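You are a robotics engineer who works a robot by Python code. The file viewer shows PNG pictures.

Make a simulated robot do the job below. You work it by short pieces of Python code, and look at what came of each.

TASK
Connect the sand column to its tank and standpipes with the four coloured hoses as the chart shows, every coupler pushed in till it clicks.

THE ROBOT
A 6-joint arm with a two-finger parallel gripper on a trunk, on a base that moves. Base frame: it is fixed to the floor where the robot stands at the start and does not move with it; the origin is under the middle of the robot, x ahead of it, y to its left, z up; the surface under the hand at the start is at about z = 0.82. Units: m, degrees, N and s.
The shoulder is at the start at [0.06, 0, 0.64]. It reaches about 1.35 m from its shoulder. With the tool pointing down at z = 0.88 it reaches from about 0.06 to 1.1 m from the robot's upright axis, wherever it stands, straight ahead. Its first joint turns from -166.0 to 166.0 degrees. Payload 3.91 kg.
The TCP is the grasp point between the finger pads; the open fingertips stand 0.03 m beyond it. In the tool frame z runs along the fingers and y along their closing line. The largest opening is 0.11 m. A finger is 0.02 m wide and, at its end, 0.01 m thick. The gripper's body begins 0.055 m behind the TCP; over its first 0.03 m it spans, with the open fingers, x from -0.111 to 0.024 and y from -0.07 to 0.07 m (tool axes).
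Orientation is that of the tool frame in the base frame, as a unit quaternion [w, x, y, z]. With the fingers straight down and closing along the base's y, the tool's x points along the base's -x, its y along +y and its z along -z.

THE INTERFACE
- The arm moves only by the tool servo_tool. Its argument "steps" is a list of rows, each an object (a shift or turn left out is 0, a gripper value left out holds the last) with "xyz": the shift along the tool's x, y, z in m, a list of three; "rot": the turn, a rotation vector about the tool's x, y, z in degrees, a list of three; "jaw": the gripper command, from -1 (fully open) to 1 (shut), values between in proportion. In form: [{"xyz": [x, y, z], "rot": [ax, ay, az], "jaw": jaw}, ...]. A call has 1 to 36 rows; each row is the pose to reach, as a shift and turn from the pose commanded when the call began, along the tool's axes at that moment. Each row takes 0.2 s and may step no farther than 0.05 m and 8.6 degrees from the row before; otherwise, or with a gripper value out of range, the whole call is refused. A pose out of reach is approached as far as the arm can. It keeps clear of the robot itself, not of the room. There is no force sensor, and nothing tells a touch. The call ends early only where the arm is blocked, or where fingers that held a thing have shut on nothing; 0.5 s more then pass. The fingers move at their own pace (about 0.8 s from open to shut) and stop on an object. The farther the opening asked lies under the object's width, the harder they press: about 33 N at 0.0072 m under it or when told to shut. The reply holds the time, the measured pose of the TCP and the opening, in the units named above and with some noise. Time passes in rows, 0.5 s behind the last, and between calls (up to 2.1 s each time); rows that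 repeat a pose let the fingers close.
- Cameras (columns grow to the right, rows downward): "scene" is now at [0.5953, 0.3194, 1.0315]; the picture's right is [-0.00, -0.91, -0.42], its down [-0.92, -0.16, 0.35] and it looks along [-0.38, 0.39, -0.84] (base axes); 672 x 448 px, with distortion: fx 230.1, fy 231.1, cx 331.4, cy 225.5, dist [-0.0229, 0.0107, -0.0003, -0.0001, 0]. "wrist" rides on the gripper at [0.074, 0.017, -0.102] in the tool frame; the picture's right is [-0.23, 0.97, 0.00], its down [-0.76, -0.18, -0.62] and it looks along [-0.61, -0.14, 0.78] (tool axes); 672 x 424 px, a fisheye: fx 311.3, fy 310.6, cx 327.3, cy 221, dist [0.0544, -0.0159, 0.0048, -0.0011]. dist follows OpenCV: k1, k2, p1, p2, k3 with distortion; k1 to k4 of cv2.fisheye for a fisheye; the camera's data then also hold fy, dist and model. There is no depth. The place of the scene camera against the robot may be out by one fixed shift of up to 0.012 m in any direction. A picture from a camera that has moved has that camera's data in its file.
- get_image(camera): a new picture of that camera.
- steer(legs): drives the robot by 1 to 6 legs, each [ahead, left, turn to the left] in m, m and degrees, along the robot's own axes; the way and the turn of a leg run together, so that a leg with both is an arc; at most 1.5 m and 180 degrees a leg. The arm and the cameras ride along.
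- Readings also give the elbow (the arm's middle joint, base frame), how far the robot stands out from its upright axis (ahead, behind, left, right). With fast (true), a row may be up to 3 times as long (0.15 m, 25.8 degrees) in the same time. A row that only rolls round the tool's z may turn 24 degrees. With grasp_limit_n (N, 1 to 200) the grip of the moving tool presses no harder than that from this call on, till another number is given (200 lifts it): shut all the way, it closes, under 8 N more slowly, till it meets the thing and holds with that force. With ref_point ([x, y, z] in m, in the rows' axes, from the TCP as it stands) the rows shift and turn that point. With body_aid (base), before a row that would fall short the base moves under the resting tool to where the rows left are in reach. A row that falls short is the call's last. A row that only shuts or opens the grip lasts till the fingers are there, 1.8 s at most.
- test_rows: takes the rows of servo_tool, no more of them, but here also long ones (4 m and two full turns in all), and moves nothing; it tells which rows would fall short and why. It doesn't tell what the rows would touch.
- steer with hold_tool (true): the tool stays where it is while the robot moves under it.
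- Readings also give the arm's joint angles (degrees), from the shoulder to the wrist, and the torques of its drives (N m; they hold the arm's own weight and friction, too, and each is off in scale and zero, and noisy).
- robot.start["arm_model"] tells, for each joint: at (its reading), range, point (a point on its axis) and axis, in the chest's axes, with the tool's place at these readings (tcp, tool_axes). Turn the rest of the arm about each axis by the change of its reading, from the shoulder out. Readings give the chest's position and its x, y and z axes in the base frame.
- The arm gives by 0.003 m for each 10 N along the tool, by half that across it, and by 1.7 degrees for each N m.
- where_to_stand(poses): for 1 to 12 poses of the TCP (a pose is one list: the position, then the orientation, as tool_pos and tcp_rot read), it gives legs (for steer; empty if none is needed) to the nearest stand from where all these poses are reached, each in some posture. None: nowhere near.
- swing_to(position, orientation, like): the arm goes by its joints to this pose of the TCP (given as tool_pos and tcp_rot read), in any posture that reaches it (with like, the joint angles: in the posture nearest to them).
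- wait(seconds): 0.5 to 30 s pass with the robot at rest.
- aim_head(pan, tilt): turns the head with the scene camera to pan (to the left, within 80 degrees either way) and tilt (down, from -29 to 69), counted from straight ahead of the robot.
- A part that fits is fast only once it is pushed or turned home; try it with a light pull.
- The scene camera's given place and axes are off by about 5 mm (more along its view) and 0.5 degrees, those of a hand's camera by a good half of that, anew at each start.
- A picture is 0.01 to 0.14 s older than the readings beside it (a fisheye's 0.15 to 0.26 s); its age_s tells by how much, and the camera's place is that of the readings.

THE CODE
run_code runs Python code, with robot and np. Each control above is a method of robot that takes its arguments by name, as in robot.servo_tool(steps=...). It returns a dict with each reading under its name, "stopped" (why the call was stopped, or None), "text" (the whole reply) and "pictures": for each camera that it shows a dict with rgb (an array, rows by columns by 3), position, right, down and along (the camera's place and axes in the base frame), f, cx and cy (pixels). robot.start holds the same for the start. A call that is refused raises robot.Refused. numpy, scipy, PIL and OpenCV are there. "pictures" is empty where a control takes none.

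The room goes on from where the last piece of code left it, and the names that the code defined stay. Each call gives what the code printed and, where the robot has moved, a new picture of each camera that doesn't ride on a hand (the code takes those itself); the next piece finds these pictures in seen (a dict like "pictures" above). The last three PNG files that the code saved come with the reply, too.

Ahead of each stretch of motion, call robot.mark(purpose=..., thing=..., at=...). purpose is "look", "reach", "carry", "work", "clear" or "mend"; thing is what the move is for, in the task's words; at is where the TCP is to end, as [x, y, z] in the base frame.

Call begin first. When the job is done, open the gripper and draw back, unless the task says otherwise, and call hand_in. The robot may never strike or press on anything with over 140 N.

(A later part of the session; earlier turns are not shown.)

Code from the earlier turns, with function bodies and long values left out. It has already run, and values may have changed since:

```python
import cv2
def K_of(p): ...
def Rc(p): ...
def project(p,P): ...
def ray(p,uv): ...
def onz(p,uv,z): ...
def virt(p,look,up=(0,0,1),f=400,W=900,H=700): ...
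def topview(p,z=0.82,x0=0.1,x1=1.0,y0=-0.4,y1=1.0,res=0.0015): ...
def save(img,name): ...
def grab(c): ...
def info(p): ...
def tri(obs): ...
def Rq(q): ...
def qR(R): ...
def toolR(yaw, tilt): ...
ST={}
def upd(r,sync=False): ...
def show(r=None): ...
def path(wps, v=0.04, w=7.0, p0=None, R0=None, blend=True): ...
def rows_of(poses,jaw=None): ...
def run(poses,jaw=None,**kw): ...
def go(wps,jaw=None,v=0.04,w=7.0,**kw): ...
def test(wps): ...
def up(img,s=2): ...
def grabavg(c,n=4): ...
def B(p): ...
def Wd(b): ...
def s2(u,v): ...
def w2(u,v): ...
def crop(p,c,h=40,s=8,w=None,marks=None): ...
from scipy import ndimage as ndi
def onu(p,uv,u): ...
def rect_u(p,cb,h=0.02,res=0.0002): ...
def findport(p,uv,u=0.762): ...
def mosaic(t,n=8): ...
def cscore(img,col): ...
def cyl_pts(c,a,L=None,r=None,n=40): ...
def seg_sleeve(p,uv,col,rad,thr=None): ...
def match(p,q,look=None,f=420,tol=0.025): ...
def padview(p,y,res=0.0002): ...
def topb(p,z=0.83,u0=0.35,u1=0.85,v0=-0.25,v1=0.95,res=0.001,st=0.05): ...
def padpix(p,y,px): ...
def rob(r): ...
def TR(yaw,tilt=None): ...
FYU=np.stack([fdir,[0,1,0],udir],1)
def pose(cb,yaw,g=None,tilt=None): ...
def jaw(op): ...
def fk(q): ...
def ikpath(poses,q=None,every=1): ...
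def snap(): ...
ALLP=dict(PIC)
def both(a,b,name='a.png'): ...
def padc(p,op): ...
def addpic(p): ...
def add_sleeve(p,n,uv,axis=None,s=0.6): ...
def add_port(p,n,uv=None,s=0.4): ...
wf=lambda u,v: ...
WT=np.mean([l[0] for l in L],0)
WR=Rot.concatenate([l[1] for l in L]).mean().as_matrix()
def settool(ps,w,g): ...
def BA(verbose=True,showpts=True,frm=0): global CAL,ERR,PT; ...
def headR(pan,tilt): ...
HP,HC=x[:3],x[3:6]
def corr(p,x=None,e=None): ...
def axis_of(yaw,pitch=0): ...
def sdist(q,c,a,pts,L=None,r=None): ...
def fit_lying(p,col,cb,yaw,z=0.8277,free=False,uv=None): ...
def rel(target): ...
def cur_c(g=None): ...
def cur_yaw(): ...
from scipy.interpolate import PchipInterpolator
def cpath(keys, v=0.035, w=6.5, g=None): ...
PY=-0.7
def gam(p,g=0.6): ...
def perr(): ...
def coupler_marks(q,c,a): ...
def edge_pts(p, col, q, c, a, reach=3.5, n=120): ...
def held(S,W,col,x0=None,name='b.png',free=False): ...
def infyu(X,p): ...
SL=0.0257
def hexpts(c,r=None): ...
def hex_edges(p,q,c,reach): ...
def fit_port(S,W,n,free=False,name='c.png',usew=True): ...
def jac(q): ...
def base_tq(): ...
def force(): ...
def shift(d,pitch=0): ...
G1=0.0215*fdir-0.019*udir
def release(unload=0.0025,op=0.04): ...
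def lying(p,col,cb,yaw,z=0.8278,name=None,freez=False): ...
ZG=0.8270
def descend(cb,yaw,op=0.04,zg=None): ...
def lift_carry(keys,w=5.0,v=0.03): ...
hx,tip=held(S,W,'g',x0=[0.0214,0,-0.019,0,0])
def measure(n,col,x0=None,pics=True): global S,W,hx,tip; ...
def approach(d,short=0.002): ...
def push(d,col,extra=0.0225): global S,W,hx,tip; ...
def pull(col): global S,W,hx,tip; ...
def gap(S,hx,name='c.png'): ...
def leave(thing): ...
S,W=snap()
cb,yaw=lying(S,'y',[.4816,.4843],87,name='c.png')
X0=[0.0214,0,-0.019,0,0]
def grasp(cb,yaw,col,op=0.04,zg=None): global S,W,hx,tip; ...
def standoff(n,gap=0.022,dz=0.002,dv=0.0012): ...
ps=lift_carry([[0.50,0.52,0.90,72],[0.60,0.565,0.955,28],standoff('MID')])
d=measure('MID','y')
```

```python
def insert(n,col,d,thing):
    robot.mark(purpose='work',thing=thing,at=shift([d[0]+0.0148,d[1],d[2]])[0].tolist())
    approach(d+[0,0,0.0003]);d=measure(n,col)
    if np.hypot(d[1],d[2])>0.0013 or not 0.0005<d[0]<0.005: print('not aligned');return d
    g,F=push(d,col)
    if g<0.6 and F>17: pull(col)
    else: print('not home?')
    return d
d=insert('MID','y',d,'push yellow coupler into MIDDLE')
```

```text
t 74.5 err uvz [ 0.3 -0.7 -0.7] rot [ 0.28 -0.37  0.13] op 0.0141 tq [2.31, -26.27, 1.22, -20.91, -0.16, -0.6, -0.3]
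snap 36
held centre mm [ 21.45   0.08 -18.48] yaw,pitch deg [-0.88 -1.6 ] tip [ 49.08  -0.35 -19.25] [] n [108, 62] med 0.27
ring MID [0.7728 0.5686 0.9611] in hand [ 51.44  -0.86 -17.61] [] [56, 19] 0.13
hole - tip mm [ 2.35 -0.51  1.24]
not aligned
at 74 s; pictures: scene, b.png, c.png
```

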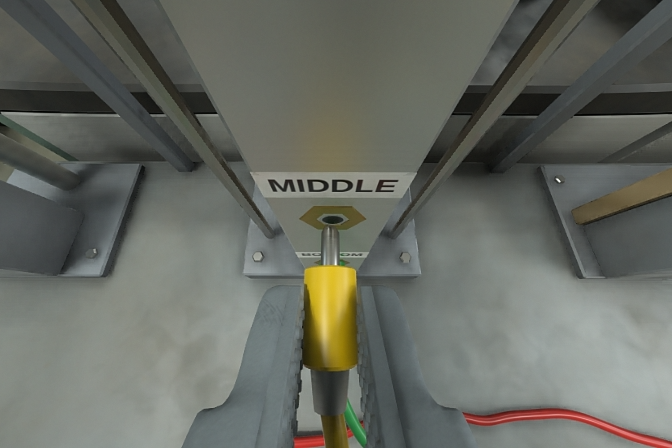

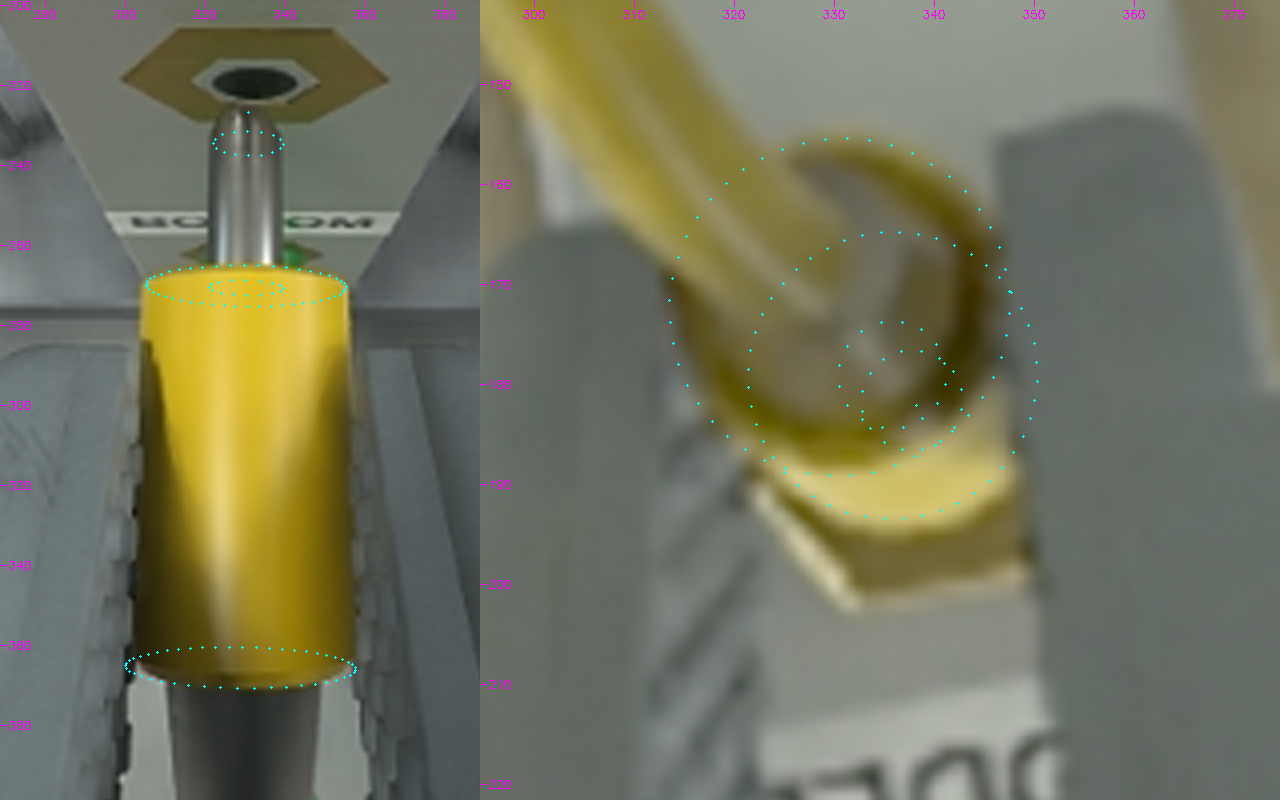

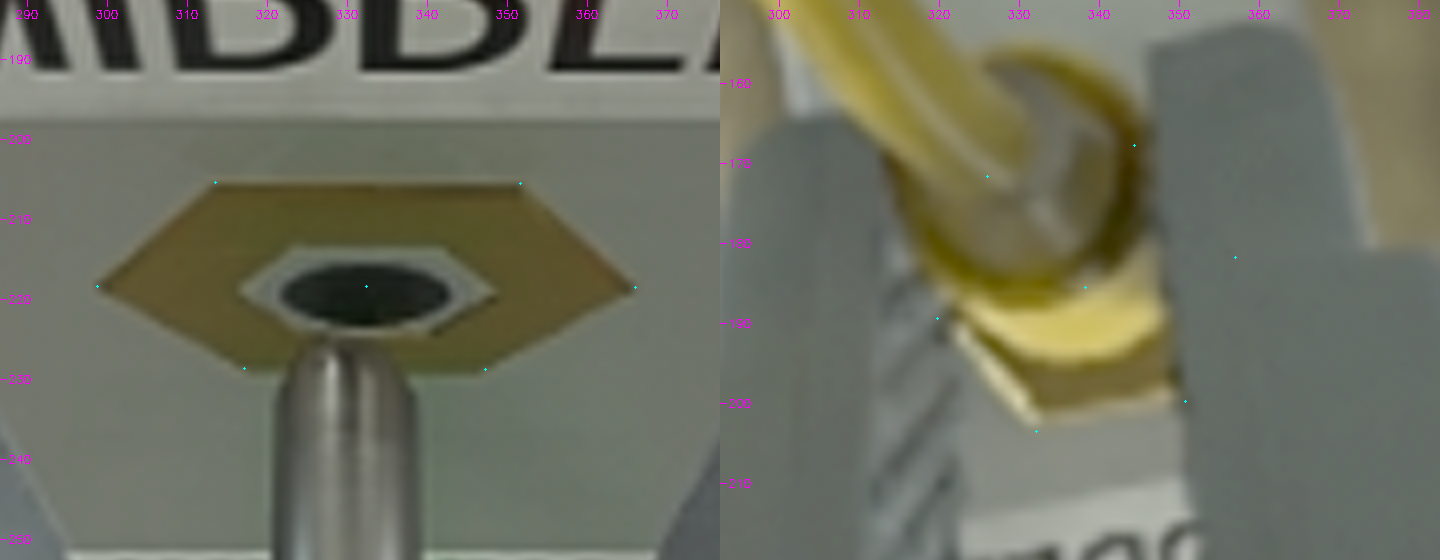

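```python
g,F=push(np.array([0.0023,-0.0006,0.0001]),'y')
if g<0.6 and F>17: pull('y')
```

```text
t 76.3 err uvz [-8.1  0.2  1. ] rot [ 0.12  0.86 -0.02] op 0.014 tq [3.21, -22.6, 1.15, -28.27, -1.23, -4.4, -0.3]
force by hand uvz N [24.1  4.3  2.5]
snap 37
held centre mm [ 21.44  -0.02 -18.48] yaw,pitch deg [-1.54 -2.04] tip [ 49.06  -0.76 -19.47] [] n [76, 62] med 0.28
gap mm [ 0.56 15.11]
at 76 s; pictures: scene, a.png
```

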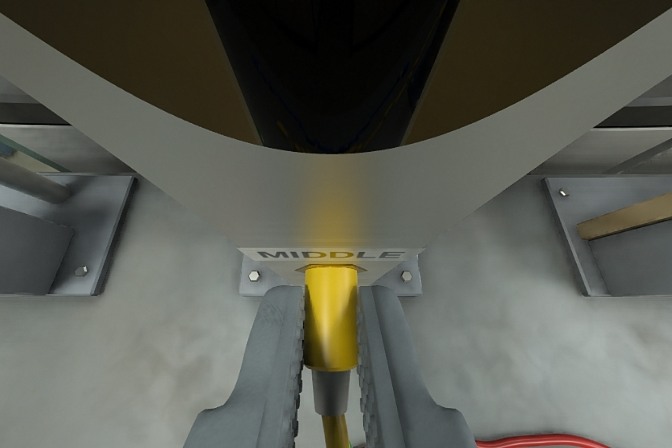

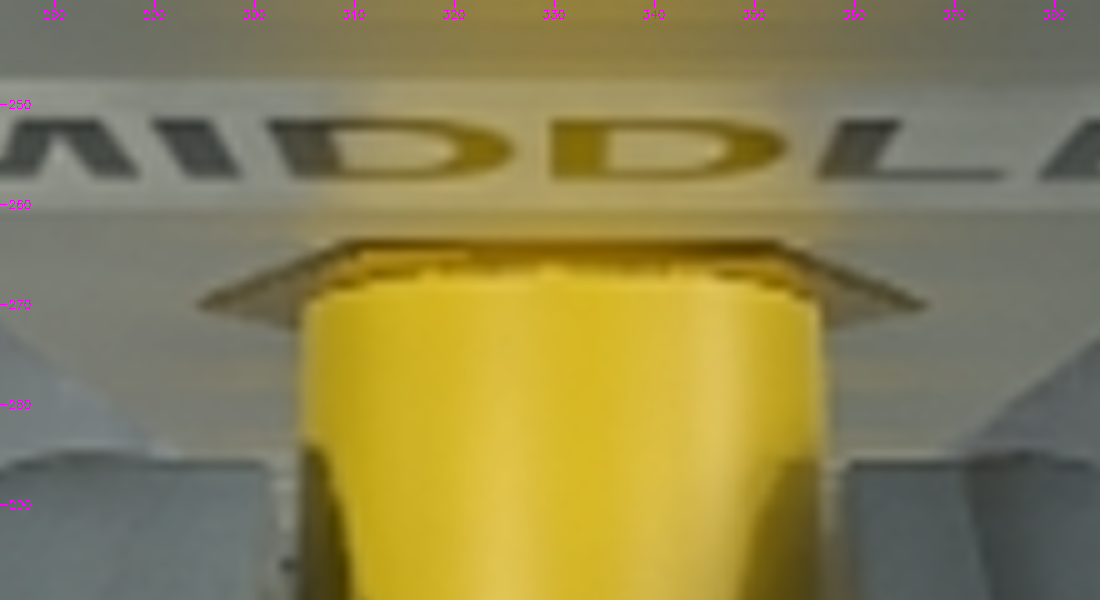

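```python
def gap(S,hx,name='c.png'):
    q=corr(S);fs=np.arange(0.029,0.042,0.00005);o=[]
    for sy in(1,-1):
        P=np.array([[f,hx[1]+sy*0.0098,hx[2]] for f in fs])@FYU.T@S['tR'].T+S['tp'];uv=project(q,P)
        pr=np.stack([ndi.map_coordinates(S['rgb'][...,j].astype(float),[uv[:,1],uv[:,0]],order=1) for j in range(3)],-1)
        y=(pr[:,0]-pr[:,2])/(pr[:,0]+30);y=ndi.gaussian_filter1d(y,8)-ndi.gaussian_filter1d(y,50);o.append(fs[y.argmax()])
    g=(np.array(o)-hx[0]-SL/2)*1e3;print('gap mm',g.round(2))
    if name: save(crop(S,(330,270),30,10,55),name)
    return g.mean()
gap(S,hx,None);pull('y')
```

```text
gap mm [0.46 0.51]
t 77.2 err uvz [ 2.6 -0.  -0.6] rot [ 0.06 -0.14 -0.12] op 0.0141 tq [1.34, -30.4, 0.84, -20.42, 0.45, -0.25, -0.67]
force by hand uvz N [-5.9  1.1  0.7]
snap 38
held centre mm [ 21.45   0.05 -18.48] yaw,pitch deg [-1.17 -1.76] tip [ 49.08  -0.51 -19.33] [] n [72, 61] med 0.31
gap mm [0.5  0.55]
at 77 s; pictures: scene, b.png
```

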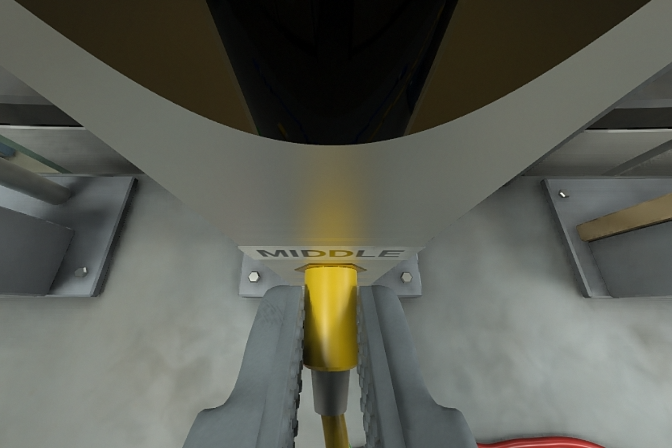

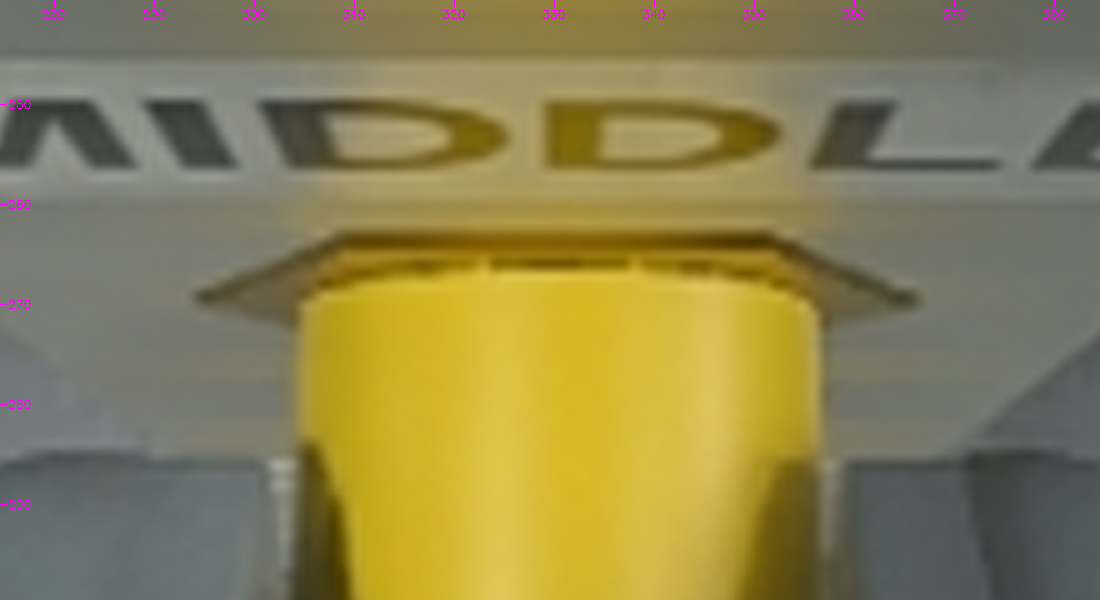

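```python
leave('yellow coupler in MIDDLE');S,W=snap();both(S,W,'a.png')
def boxpts(c,h,R=np.eye(3),n=6):
    g=np.linspace(-1,1,n);P=np.array([[a,b,d] for a in g for b in g for d in g if max(abs(a),abs(b),abs(d))==1]);return np.array(c)+(P*h)@R.T
def handpts(op=0.04):
    Hh=headR(0,29)
    return np.vstack([boxpts([0,s*(op/2+0.006),0.015],[.01,.006,.015],n=3) for s in(1,-1)]+[boxpts([0,s*(op/2+0.01),-0.0275],[.01,.01,.0275],n=4) for s in(1,-1)]+
     [boxpts([0,0,-.07],[.024,.07,.015],n=8),boxpts([0,0,-.11],[.032,.07,.025],n=8),boxpts(HP,[.028]*3),boxpts(HP+Hh@[0,-.022,.075],[.05,.021,.03],Hh),boxpts(WT+WR@[0,0,-.016],[.035,.022,.018],WR),boxpts([0,0,-.2],[.045,.045,.06])])
HOSE={'g':np.array([[.772,.569,.89],[.735,.569,.89],[.70,.565,.88],[.67,.545,.86],[.64,.51,.84],[.61,.46,.825]]),'y':np.array([[.772,.569,.96],[.735,.569,.96],[.70,.567,.945],[.67,.555,.915],[.64,.53,.87],[.60,.48,.83]])}
def dens(P,n=10): return np.vstack([np.linspace(a,b,n) for a,b in zip(P[:-1],P[1:])])
from scipy.spatial import cKDTree
def clear(ps,op=0.04,every=1):
    Hp=handpts(op)
    for i,(p,R) in enumerate(ps):
        if i%every and i<len(ps)-1: continue
        P=B(Hp@R.T+p);m=P[:,2]<1.05
        print(i,'umax %.3f zmin %.3f'%(P[:,0].max(),P[:,2].min()),{k:round(float(cKDTree(dens(h)).query(P)[0].min()),3) for k,h in HOSE.items()},'pipe %.3f'%(np.hypot(P[m,0]-.525,P[m,1]+.048).min()-.027 if m.any() else 9))
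def overlay(p):
    img=p['rgb'].copy();q=corr(p)
    for k,h in HOSE.items():
        for uv in project(q,Wd(dens(h,4))):
            if uv[0]>-100: cv2.circle(img,(int(uv[0]),int(uv[1])),1,(255,0,255) if k=='y' else (0,255,255),-1)
    return dict(rgb=img)
both(overlay(S),overlay(W),'a.png');both(overlay(ALLP['S33']),overlay(ALLP['W33']),'b.png')
```

```text
snap 39
at 79 s; pictures: scene, a.png, b.png
```

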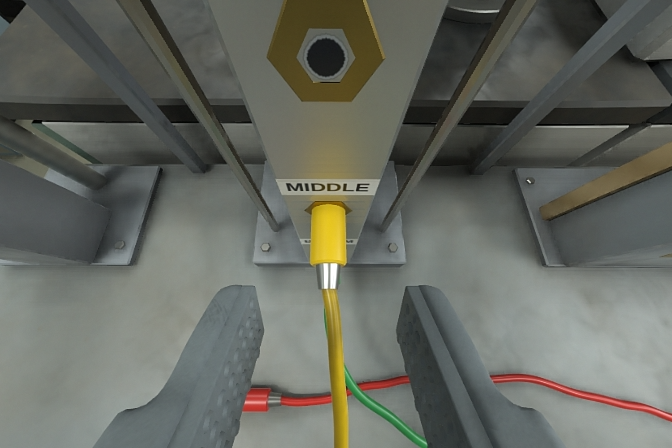

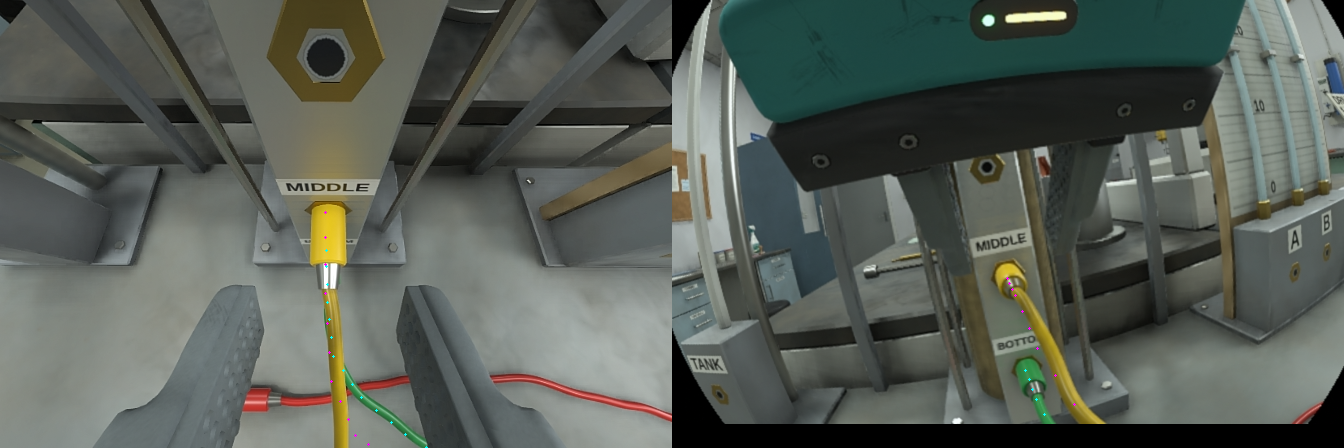

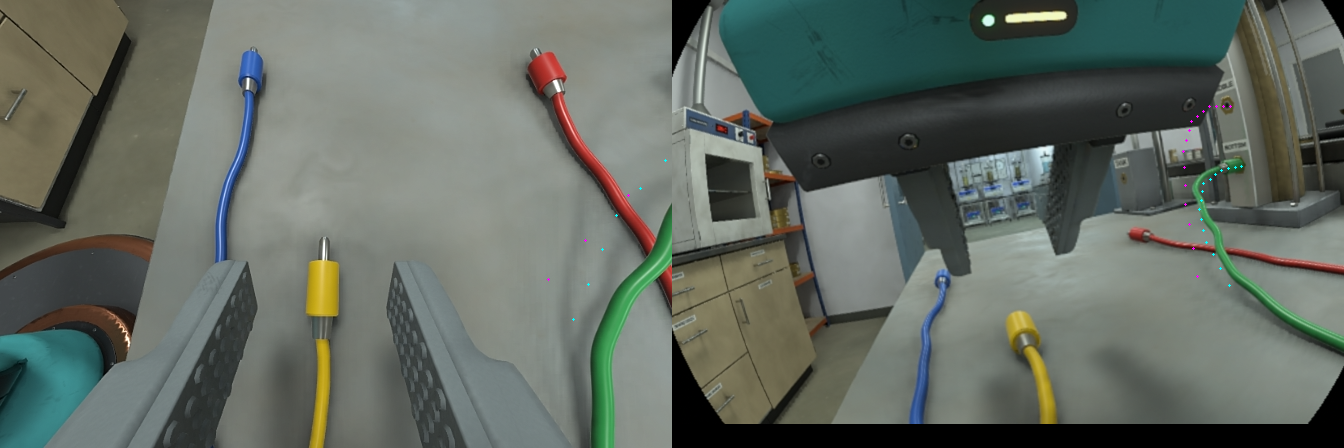

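```python
def hose_maps(p,col):
    m=(cscore(p['rgb'],col)>{'y':0.42,'g':0.2,'r':0.35,'b':0.27}[col]).astype(np.uint8)
    m=cv2.morphologyEx(m,cv2.MORPH_CLOSE,np.ones((5,5),np.uint8))
    di=cv2.distanceTransform(m,cv2.DIST_L2,5);do=cv2.distanceTransform(1-m,cv2.DIST_L2,5)
    return corr(p),di-do
def trace(pics,col,start,d0,n=58,step=0.01,beam=300):
    maps=[hose_maps(p,col) for p in pics];rng=np.random.default_rng(0)
    P=Wd(start)[None,None];D=Wd(d0)[None];C=np.zeros(1);seen_=np.zeros((1,0))
    for i in range(n):
        k=60;dd=np.repeat(D,k,0);nd=dd+rng.normal(0,0.2,dd.shape);nd/=np.linalg.norm(nd,axis=1)[:,None]
        X=np.repeat(P[:,-1],k,0)+nd*step;c=np.repeat(C,k)+(np.linalg.norm(nd-dd,axis=1)/0.2)**2+(np.maximum(0,0.823-X[:,2])/0.001)**2+(X[:,2]-0.823)*3;vis=np.zeros(len(X))
        for q,sd in maps:
            uv=project(q,X);h,w=sd.shape;ok=(uv[:,0]>2)&(uv[:,0]<w-3)&(uv[:,1]>2)&(uv[:,1]<h-3)
            v=ndi.map_coordinates(sd,[uv[:,1],uv[:,0]],order=1,mode='nearest')*np.linalg.norm(X-q['position'],axis=1)/q['f']
            e=np.minimum((np.maximum(0,0.003-v)/0.0015)**2,8);c+=np.where(ok,e,3);vis+=ok&(e<4)
        j=np.argsort(c)[:beam];P=np.concatenate([P[j//k],X[j][:,None]],1);D=nd[j];C=c[j];seen_=np.c_[seen_[j//k],vis[j]]
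    return B(P[0]),seen_[0]
Y,vy=trace([S,W],'y',[.735,.569,.96],[-1,0,0],22);print(np.c_[Y[1:],vy][::2].round(3))
Gn,vg=trace([S,W,ALLP['S33'],ALLP['W33'],ALLP['W34'],ALLP['W32'],ALLP['S32']],'g',[.735,.569,.89],[-1,0,0],30);print(np.c_[Gn[1:],vg][::2].round(3))
Gr,vg=trace([ALLP['W31'],ALLP['W32'],ALLP['S32']],'g',[.729,.133,.88],[-1,0,0],14);print(np.c_[Gr[1:],vg][::2].round(3))
```

```text
[[0.725 0.566 0.959 2.   ]
 [0.706 0.564 0.953 2.   ]
 [0.688 0.563 0.945 2.   ]
 [0.67  0.562 0.936 1.   ]
 [0.653 0.56  0.927 0.   ]
 [0.635 0.557 0.917 0.   ]
 [0.619 0.553 0.907 0.   ]
 [0.602 0.55  0.897 0.   ]
 [0.585 0.546 0.886 0.   ]
 [0.568 0.542 0.876 0.   ]
 [0.552 0.538 0.866 0.   ]]
[[0.725 0.57  0.89  3.   ]
 [0.706 0.568 0.885 2.   ]
 [0.688 0.56  0.88  2.   ]
 [0.675 0.547 0.874 3.   ]
 [0.663 0.532 0.868 3.   ]
 [0.651 0.517 0.862 3.   ]
 [0.64  0.502 0.855 4.   ]
 [0.628 0.486 0.853 3.   ]
 [0.615 0.472 0.851 3.   ]
 [0.602 0.457 0.846 3.   ]
 [0.594 0.44  0.84  3.   ]
 [0.593 0.421 0.832 3.   ]
 [0.592 0.402 0.826 2.   ]
 [0.59  0.383 0.824 2.   ]
 [0.586 0.363 0.824 0.   ]]
[[0.719 0.135 0.88  3.   ]
 [0.7   0.139 0.876 3.   ]
 [0.682 0.146 0.87  3.   ]
 [0.667 0.158 0.865 2.   ]
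 [0.653 0.17  0.859 0.   ]
 [0.638 0.182 0.852 0.   ]
 [0.624 0.194 0.845 0.   ]]
at 79 s; pictures: none, as the robot has not moved
```

```python
HOSE={'g':np.vstack([[[.772,.569,.89]],Gn,[[.59,.28,.823]],Gr[::-1],[[.767,.133,.88]]]),'y':np.vstack([[[.772,.569,.96]],Y])}
def gof(tilt):
    # point of the pads that lies 8 mm above the bench when the fingertips rest on it
    a=np.radians(tilt);f=np.array([-np.cos(a),0,np.sin(a)]);u=np.array([-np.sin(a),0,-np.cos(a)])
    up=-(0.0097*abs(np.sin(a))+0.0297*np.cos(a))+0.0075
    return f*np.interp(tilt,[-20,0,50],[-0.008,0,0.0215])+u*up
def tpose(k): return pose(k[:3],k[3],gof(k[4]),k[4])
def tpath(K,v=0.035,w=6.5):
    K=np.array(K,float);met=lambda d:np.maximum(np.linalg.norm(d[:,:3],axis=1)/v,np.hypot(d[:,3],d[:,4])/w)
    T=np.r_[0,np.cumsum(np.maximum(met(np.diff(K,axis=0)),0.2))];sp=PchipInterpolator(T,K);tt=np.linspace(0,T[-1],400)
    s=np.r_[0,np.cumsum(met(np.diff(sp(tt),axis=0)))];n=int(np.ceil(s[-1]+1.6));wt=np.ones(n)
    if n>4: wt[0]=wt[-1]=0.4;wt[1]=wt[-2]=0.8
    return [tpose(k) for k in sp(np.interp(np.cumsum(wt)/wt.sum()*s[-1],s,tt))]
def curk():
    y=B(ST['cR'][:,1]);yaw=np.degrees(np.arctan2(-y[0],y[1]));z=B(ST['cR'][:,2]);tilt=np.degrees(np.arctan2(z[0]*np.cos(np.radians(yaw))+z[1]*np.sin(np.radians(yaw)),-z[2]))
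    return np.r_[B(ST['cp']+ST['cR']@gof(tilt)),yaw,tilt]
print(gof(50),G1,curk())
for t in(50,0,-10,-20): print(t,end=' ');clear([tpose([.6613,.635,.827,89,t])])
ps=tpath([curk(),[.68,.63,1.01,25,42],[.662,.665,.97,75,5],[.6613,.645,.875,89,-20]]);clear(ps,every=2);ikpath(ps,every=3)
```

```text
[0.0008 0.     0.0287] [0.0007 0.     0.0287] [ 0.7261  0.57    0.9881 -0.7    50.0225]
50 0 umax 0.730 zmin 0.819 {'g': 0.003, 'y': 0.001} pipe 0.416
0 0 umax 0.732 zmin 0.819 {'g': 0.042, 'y': 0.012} pipe 0.555
-10 0 umax 0.732 zmin 0.819 {'g': 0.057, 'y': 0.014} pipe 0.580
-20 0 umax 0.733 zmin 0.819 {'g': 0.071, 'y': 0.031} pipe 0.608
0 umax 0.735 zmin 0.983 {'g': 0.094, 'y': 0.028} pipe 0.531
2 umax 0.725 zmin 0.996 {'g': 0.108, 'y': 0.044} pipe 0.553
4 umax 0.723 zmin 1.002 {'g': 0.12, 'y': 0.063} pipe 0.565
6 umax 0.729 zmin 1.000 {'g': 0.123, 'y': 0.07} pipe 0.557
8 umax 0.733 zmin 0.995 {'g': 0.123, 'y': 0.076} pipe 0.641
10 umax 0.738 zmin 0.986 {'g': 0.121, 'y': 0.081} pipe 0.650
12 umax 0.738 zmin 0.975 {'g': 0.116, 'y': 0.084} pipe 0.667
14 umax 0.736 zmin 0.960 {'g': 0.109, 'y': 0.085} pipe 0.669
16 umax 0.737 zmin 0.923 {'g': 0.086, 'y': 0.083} pipe 0.673
18 umax 0.734 zmin 0.878 {'g': 0.069, 'y': 0.078} pipe 0.615
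19 umax 0.733 zmin 0.867 {'g': 0.067, 'y': 0.074} pipe 0.617
0 [-20.  -2. 107. -27.  31.  36.] tcp [0.699 0.576 1.01 ] wrist [0.54 0.57 1.14] elbow [0.03 0.39 1.23]
3 [-20.  -4. 105.  -1.  35.   1.] tcp [0.668 0.615 1.029] wrist [0.53 0.57 1.18] elbow [0.02 0.38 1.23]
6 [-18.  -1. 100.  15.  47. -25.] tcp [0.661 0.633 1.03 ] wrist [0.56 0.56 1.2 ] elbow [0.04 0.39 1.23]
9 [-18.   3.  94.  16.  62. -40.] tcp [0.66  0.647 1.022] wrist [0.61 0.58 1.21] elbow [0.09 0.4  1.23]
12 [-20.   8.  89.  10.  75. -49.] tcp [0.661 0.658 1.006] wrist [0.64 0.61 1.21] elbow [0.13 0.42 1.22]
15 [-24.  11.  87.  -1.  83. -56.] tcp [0.662 0.663 0.975] wrist [0.66 0.67 1.18] elbow [0.16 0.45 1.21]
18 [-27.  14.  91. -15.  84. -58.] tcp [0.662 0.655 0.909] wrist [0.66 0.72 1.1 ] elbow [0.18 0.47 1.2 ]
19 [-28.  15.  91. -18.  84. -58.] tcp [0.661 0.653 0.899] wrist [0.66 0.72 1.09] elbow [0.19 0.47 1.2 ]
at 79 s; pictures: none, as the robot has not moved
```

```python
robot.mark(purpose='reach',thing='red hose, left coupler',at=tpose([.6613,.635,.829,89,-20])[0].tolist())
r=run(ps);perr()
S,W=snap();both(overlay(S),overlay(W),'a.png');cb,yaw=lying(S,'r',[.6613,.635],89,name='c.png')
save(topb(S,0.825,.38,.8,-.1,.7,0.0008),'b.png')
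```

```text
t 83.1 err uvz [ 1.5 -0.9  1.5] rot [ 0.36  0.08 -0.01] op 0.0403 tq [0.38, -39.55, 1.1, -19.31, -0.07, 0.41, -0.27]
snap 40
lying r [0.661  0.6331 0.8278] yaw,pitch [89.1  0. ] 109 0.09 in hand [ 61.3   1.5 -43. ]
at 83 s; pictures: scene, a.png, c.png, b.png
```

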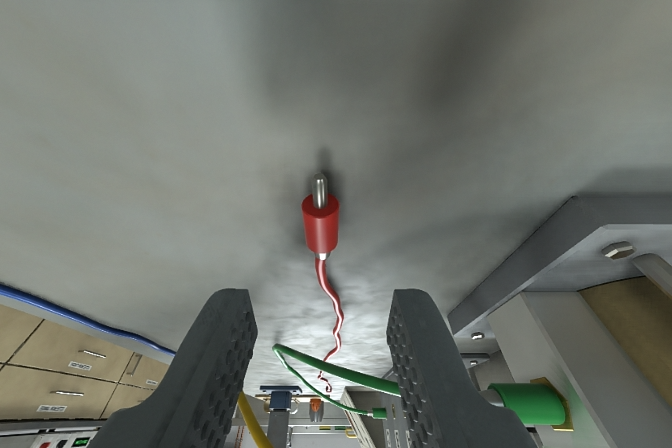

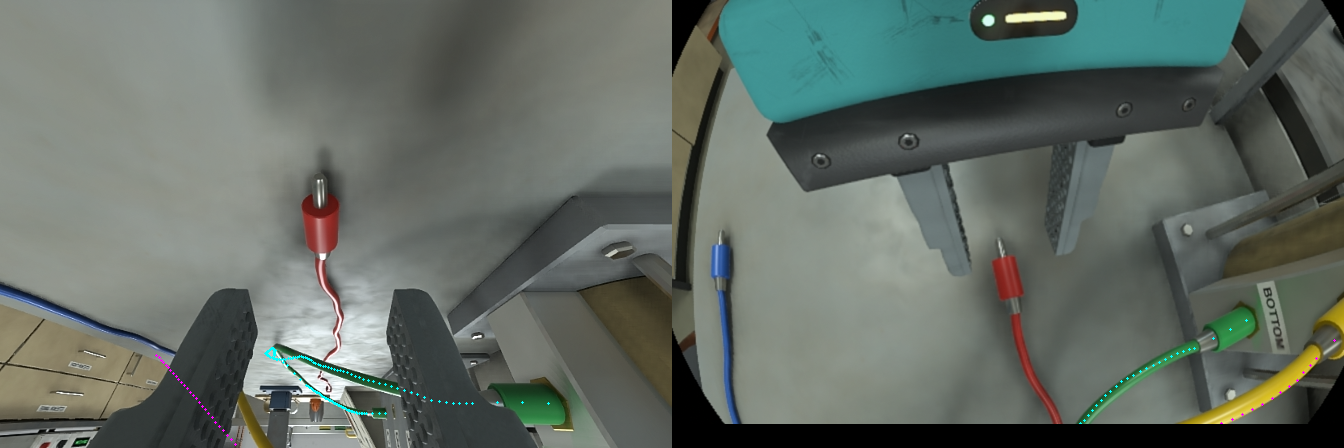

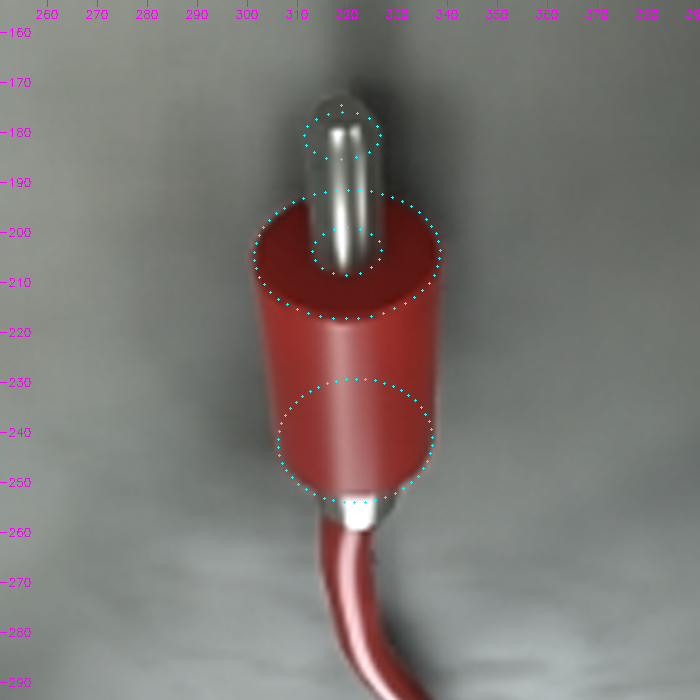

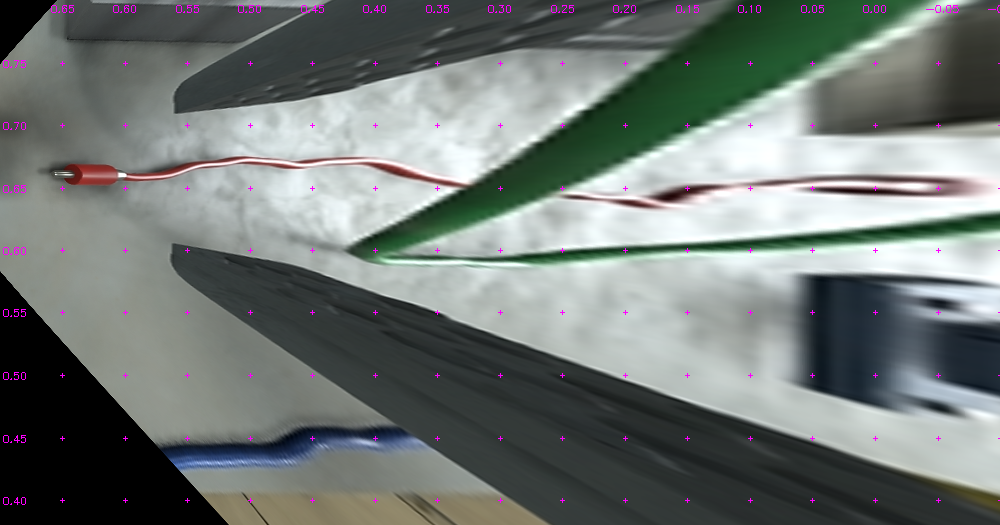

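```python
base_tq()
ps=[tpose([.660,v,z,89,-20]) for v,z in[(.642,.868),(.637,.854),(.634,.841),(.634,.833),(.634,.829),(.634,.8268)]]
r=run(ps);perr();force()
r=run([(ST['cp'],ST['cR'])],1.0);perr();force()
S,W=snap();both(S,W,'a.png')
```

```text
t 84.6 err uvz [0.9 0.2 0.7] rot [ 0.17 -0.04  0.01] op 0.0403 tq [1.95, -39.04, 1.52, -17.94, 0.08, 0.37, -0.4]
force by hand uvz N [-0.  -0.9 -2.7]
t 85.2 err uvz [0.9 0.2 0.7] rot [ 0.17 -0.04  0.01] op 0.0147 tq [1.52, -36.17, 1.55, -16.71, 0.04, 0.27, -0.31]
force by hand uvz N [ 0.3 -1.3 -5.6]
snap 41
at 85 s; pictures: scene, a.png
```

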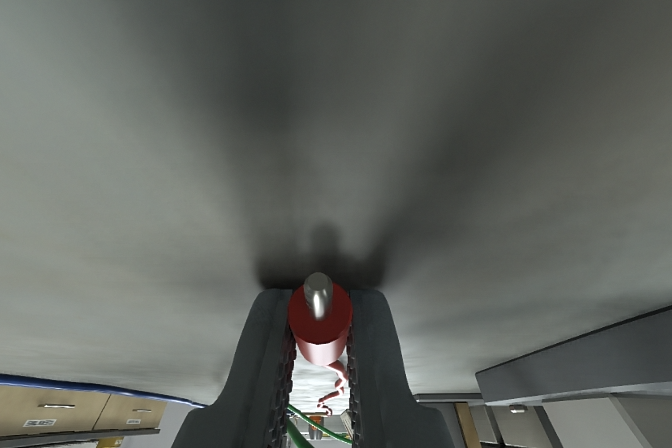

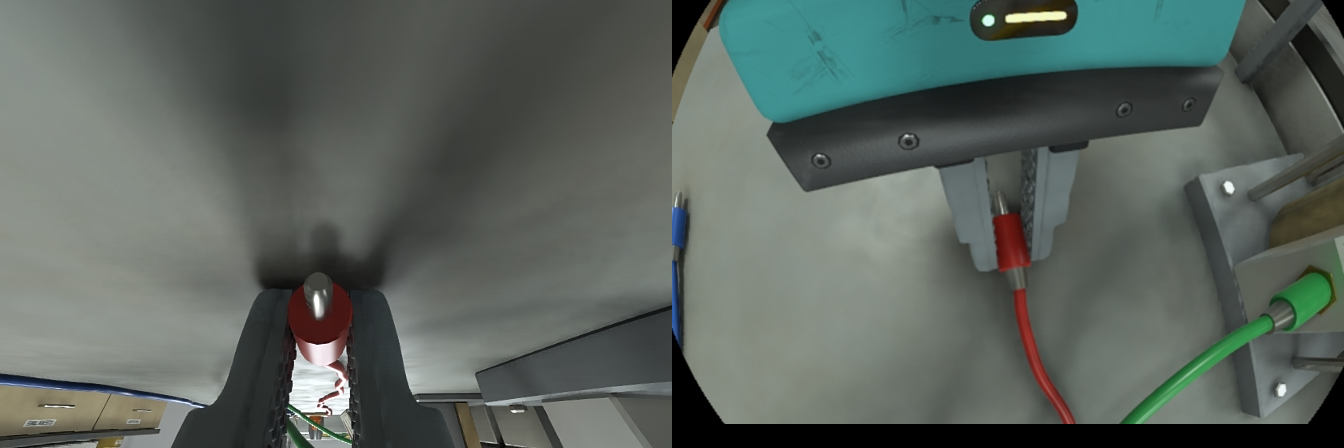

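```python
k=curk()
ps=[tpose(k+[0,0,0.003,0,0]),tpose(k+[0,0.002,0.008,0,0])]+tpath([k+[0,0.002,0.008,0,0],[.659,.70,.85,89,-20],[.656,.83,.85,90,-20],[.655,.875,.834,90,-20]],v=0.028)+[tpose([.655,.875,.8285,90,-20])]
ikpath(ps,every=20)
robot.mark(purpose='carry',thing='red hose, out from under the green hose',at=ps[-1][0].tolist())
r=run(ps);perr()
S,W=snap();both(S,W,'a.png');save(crop(S,(321,400),45,8,45),'b.png')
```

```text
0 [-27.  15.  96. -18.  79. -57.] tcp [0.66  0.642 0.854] wrist [0.66 0.71 1.05] elbow [0.19 0.47 1.2 ]
13 [-42.  28.  77. -15.  89. -46.] tcp [0.655 0.883 0.852] wrist [0.65 0.95 1.04] elbow [0.25 0.59 1.14]
t 88.5 err uvz [-0.5 -1.7  1.3] rot [ 0.07 -0.35  0.  ] op 0.0147 tq [1.5, -52.43, 1.48, -19.27, 0.0, 0.35, -0.21]
snap 42
at 88 s; pictures: scene, a.png, b.png
```

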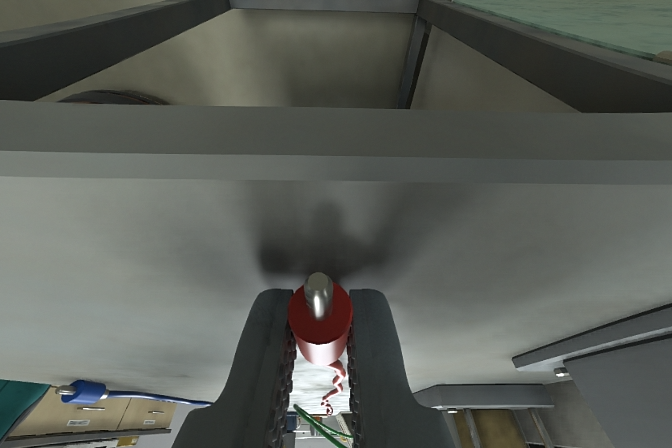

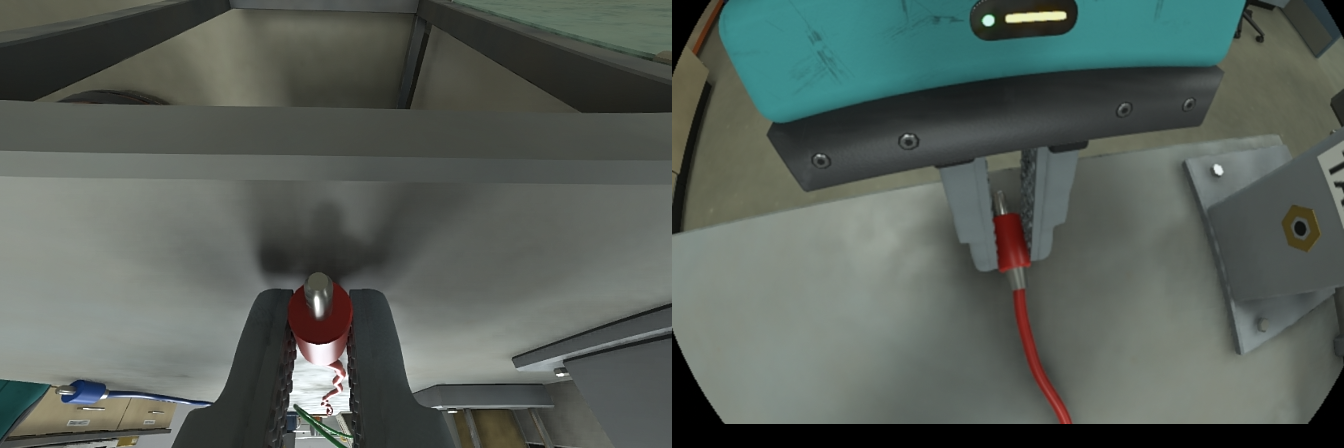

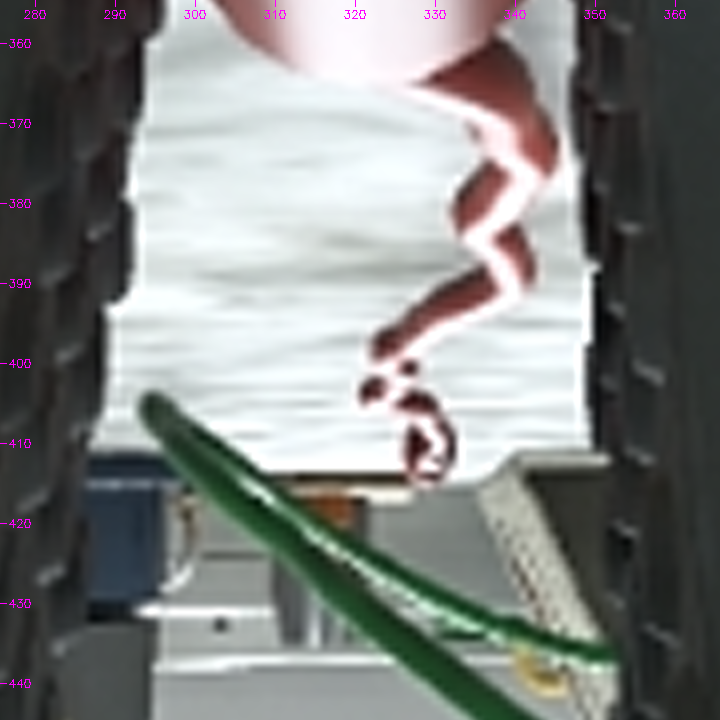

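```python
robot.mark(purpose='reach',thing='red hose, left coupler',at=pose([.655,.875,ZG],90,G1)[0].tolist())
k=curk();k[2]=0.8275
ps=[tpose(k),tpose(k)]+tpath([k,[.655,.875,.838,90,-12],[.655,.874,.85,90,50]],w=7.5)
clear(ps[-1:]+[pose([.655,.875,ZG],90,G1)])
r=run(ps,jaw(0.04));perr()
S,W=snap();both(S,W,'a.png');cb,yaw=lying(S,'r',[.655,.875],90,name='c.png')
```

```text
0 umax 0.725 zmin 0.842 {'g': 0.123, 'y': 0.076} pipe 0.651
1 umax 0.725 zmin 0.819 {'g': 0.106, 'y': 0.066} pipe 0.652
t 91.9 err uvz [ 1.4 -0.3  0.9] rot [-0.08 -0.16 -0.03] op 0.0404 tq [2.02, -41.07, 1.48, -19.42, 1.11, 0.25, -0.22]
snap 43
lying r [0.6553 0.8739 0.8278] yaw,pitch [89.  0.] 120 0.16 in hand [ 21.8   1.2 -42.1]
at 92 s; pictures: scene, a.png, c.png
```

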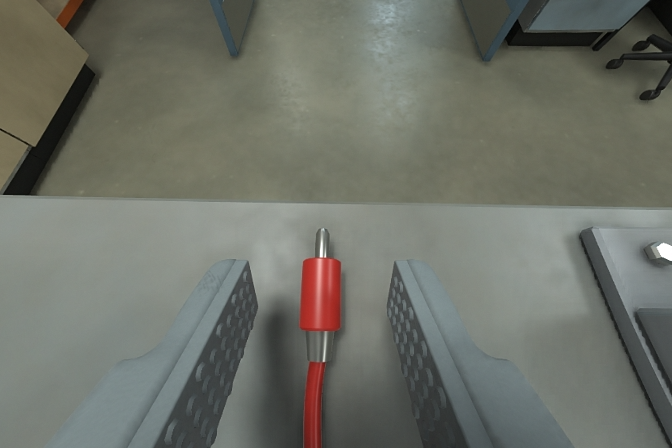

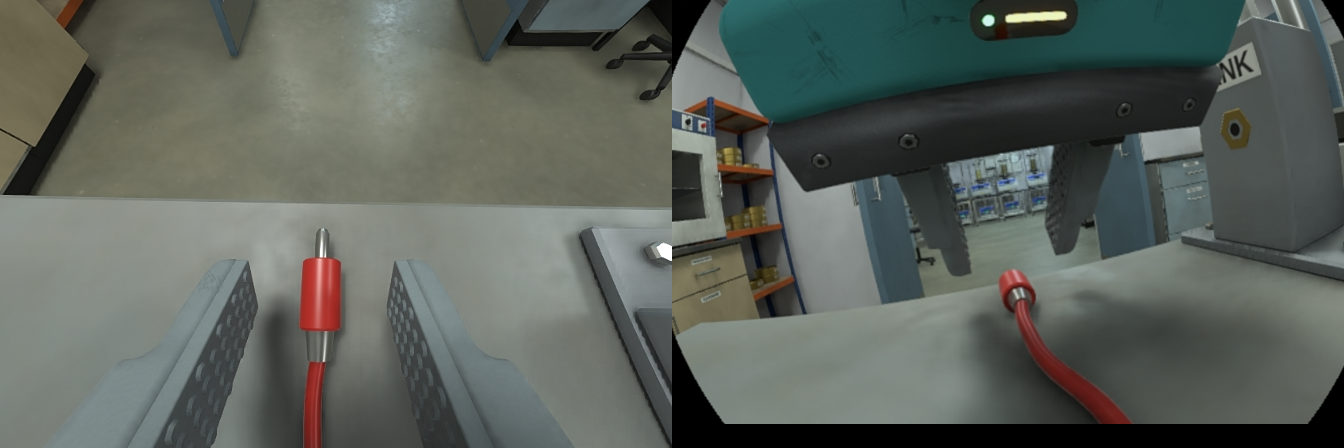

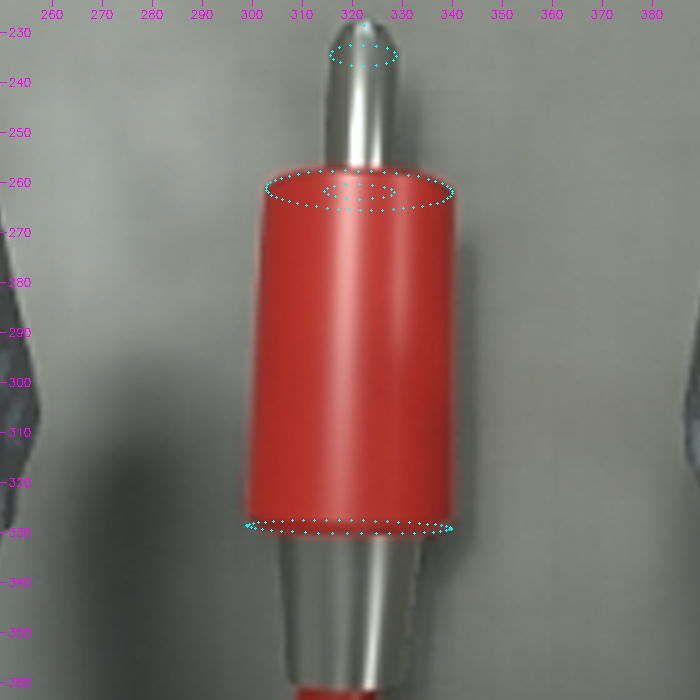

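```python
a,img,_=findport(corr(W),project(corr(W),PT['TANK'])[0],B(PT['TANK'])[0]);W42=ALLP['W42'];b,img,_=findport(corr(W42),project(corr(W42),PT['TANK'])[0],B(PT['TANK'])[0])
X,e=tri([(corr(W),a),(corr(W42),b),(corr(ALLP['W17']),np.array([642.48,141.64]))]);print('TANK',B(X),e);PT['TANK']=X
def descend(cb,yaw,op=0.04,zg=None):
    zg=zg or ZG
    ps=(cpath([[cb[0],cb[1],zg+0.022,yaw]],v=0.03)[:-1] if np.linalg.norm(cur_c()-[cb[0],cb[1],zg+0.022])>0.008 else [])+[pose([cb[0],cb[1],zg+d],yaw,G1) for d in(0.018,0.009,0.003,0.0)]
    r=run(ps,jaw(op));perr();return r
grasp(cb,yaw,'r',zg=0.8262)
```

```text
TANK [0.7745 0.8374 0.8893] [[0.4, -2.7], [-2.3, -0.7], [0.5, 0.5]]
t 93.0 err uvz [ 0.4 -0.5  1.7] rot [ 0.12 -0.11  0.15] op 0.0402 tq [2.1, -38.05, 1.54, -17.48, 0.51, 0.25, -0.31]
force by hand uvz N [-0.3 -0.2 -3.9]
t 93.5 err uvz [-0.5 -0.8  1.6] rot [0.15 0.03 0.22] op 0.0145 tq [3.15, -35.82, 1.43, -17.55, 0.52, -0.6, -0.34]
force by hand uvz N [ 3.3  1.  -5.8]
snap 44
held centre mm [ 21.49   0.28 -18.65] yaw,pitch deg [0.57 1.02] tip [ 49.13   0.56 -18.16] [] n [120, 91] med 0.26
at 94 s; pictures: scene, a.png, b.png
```

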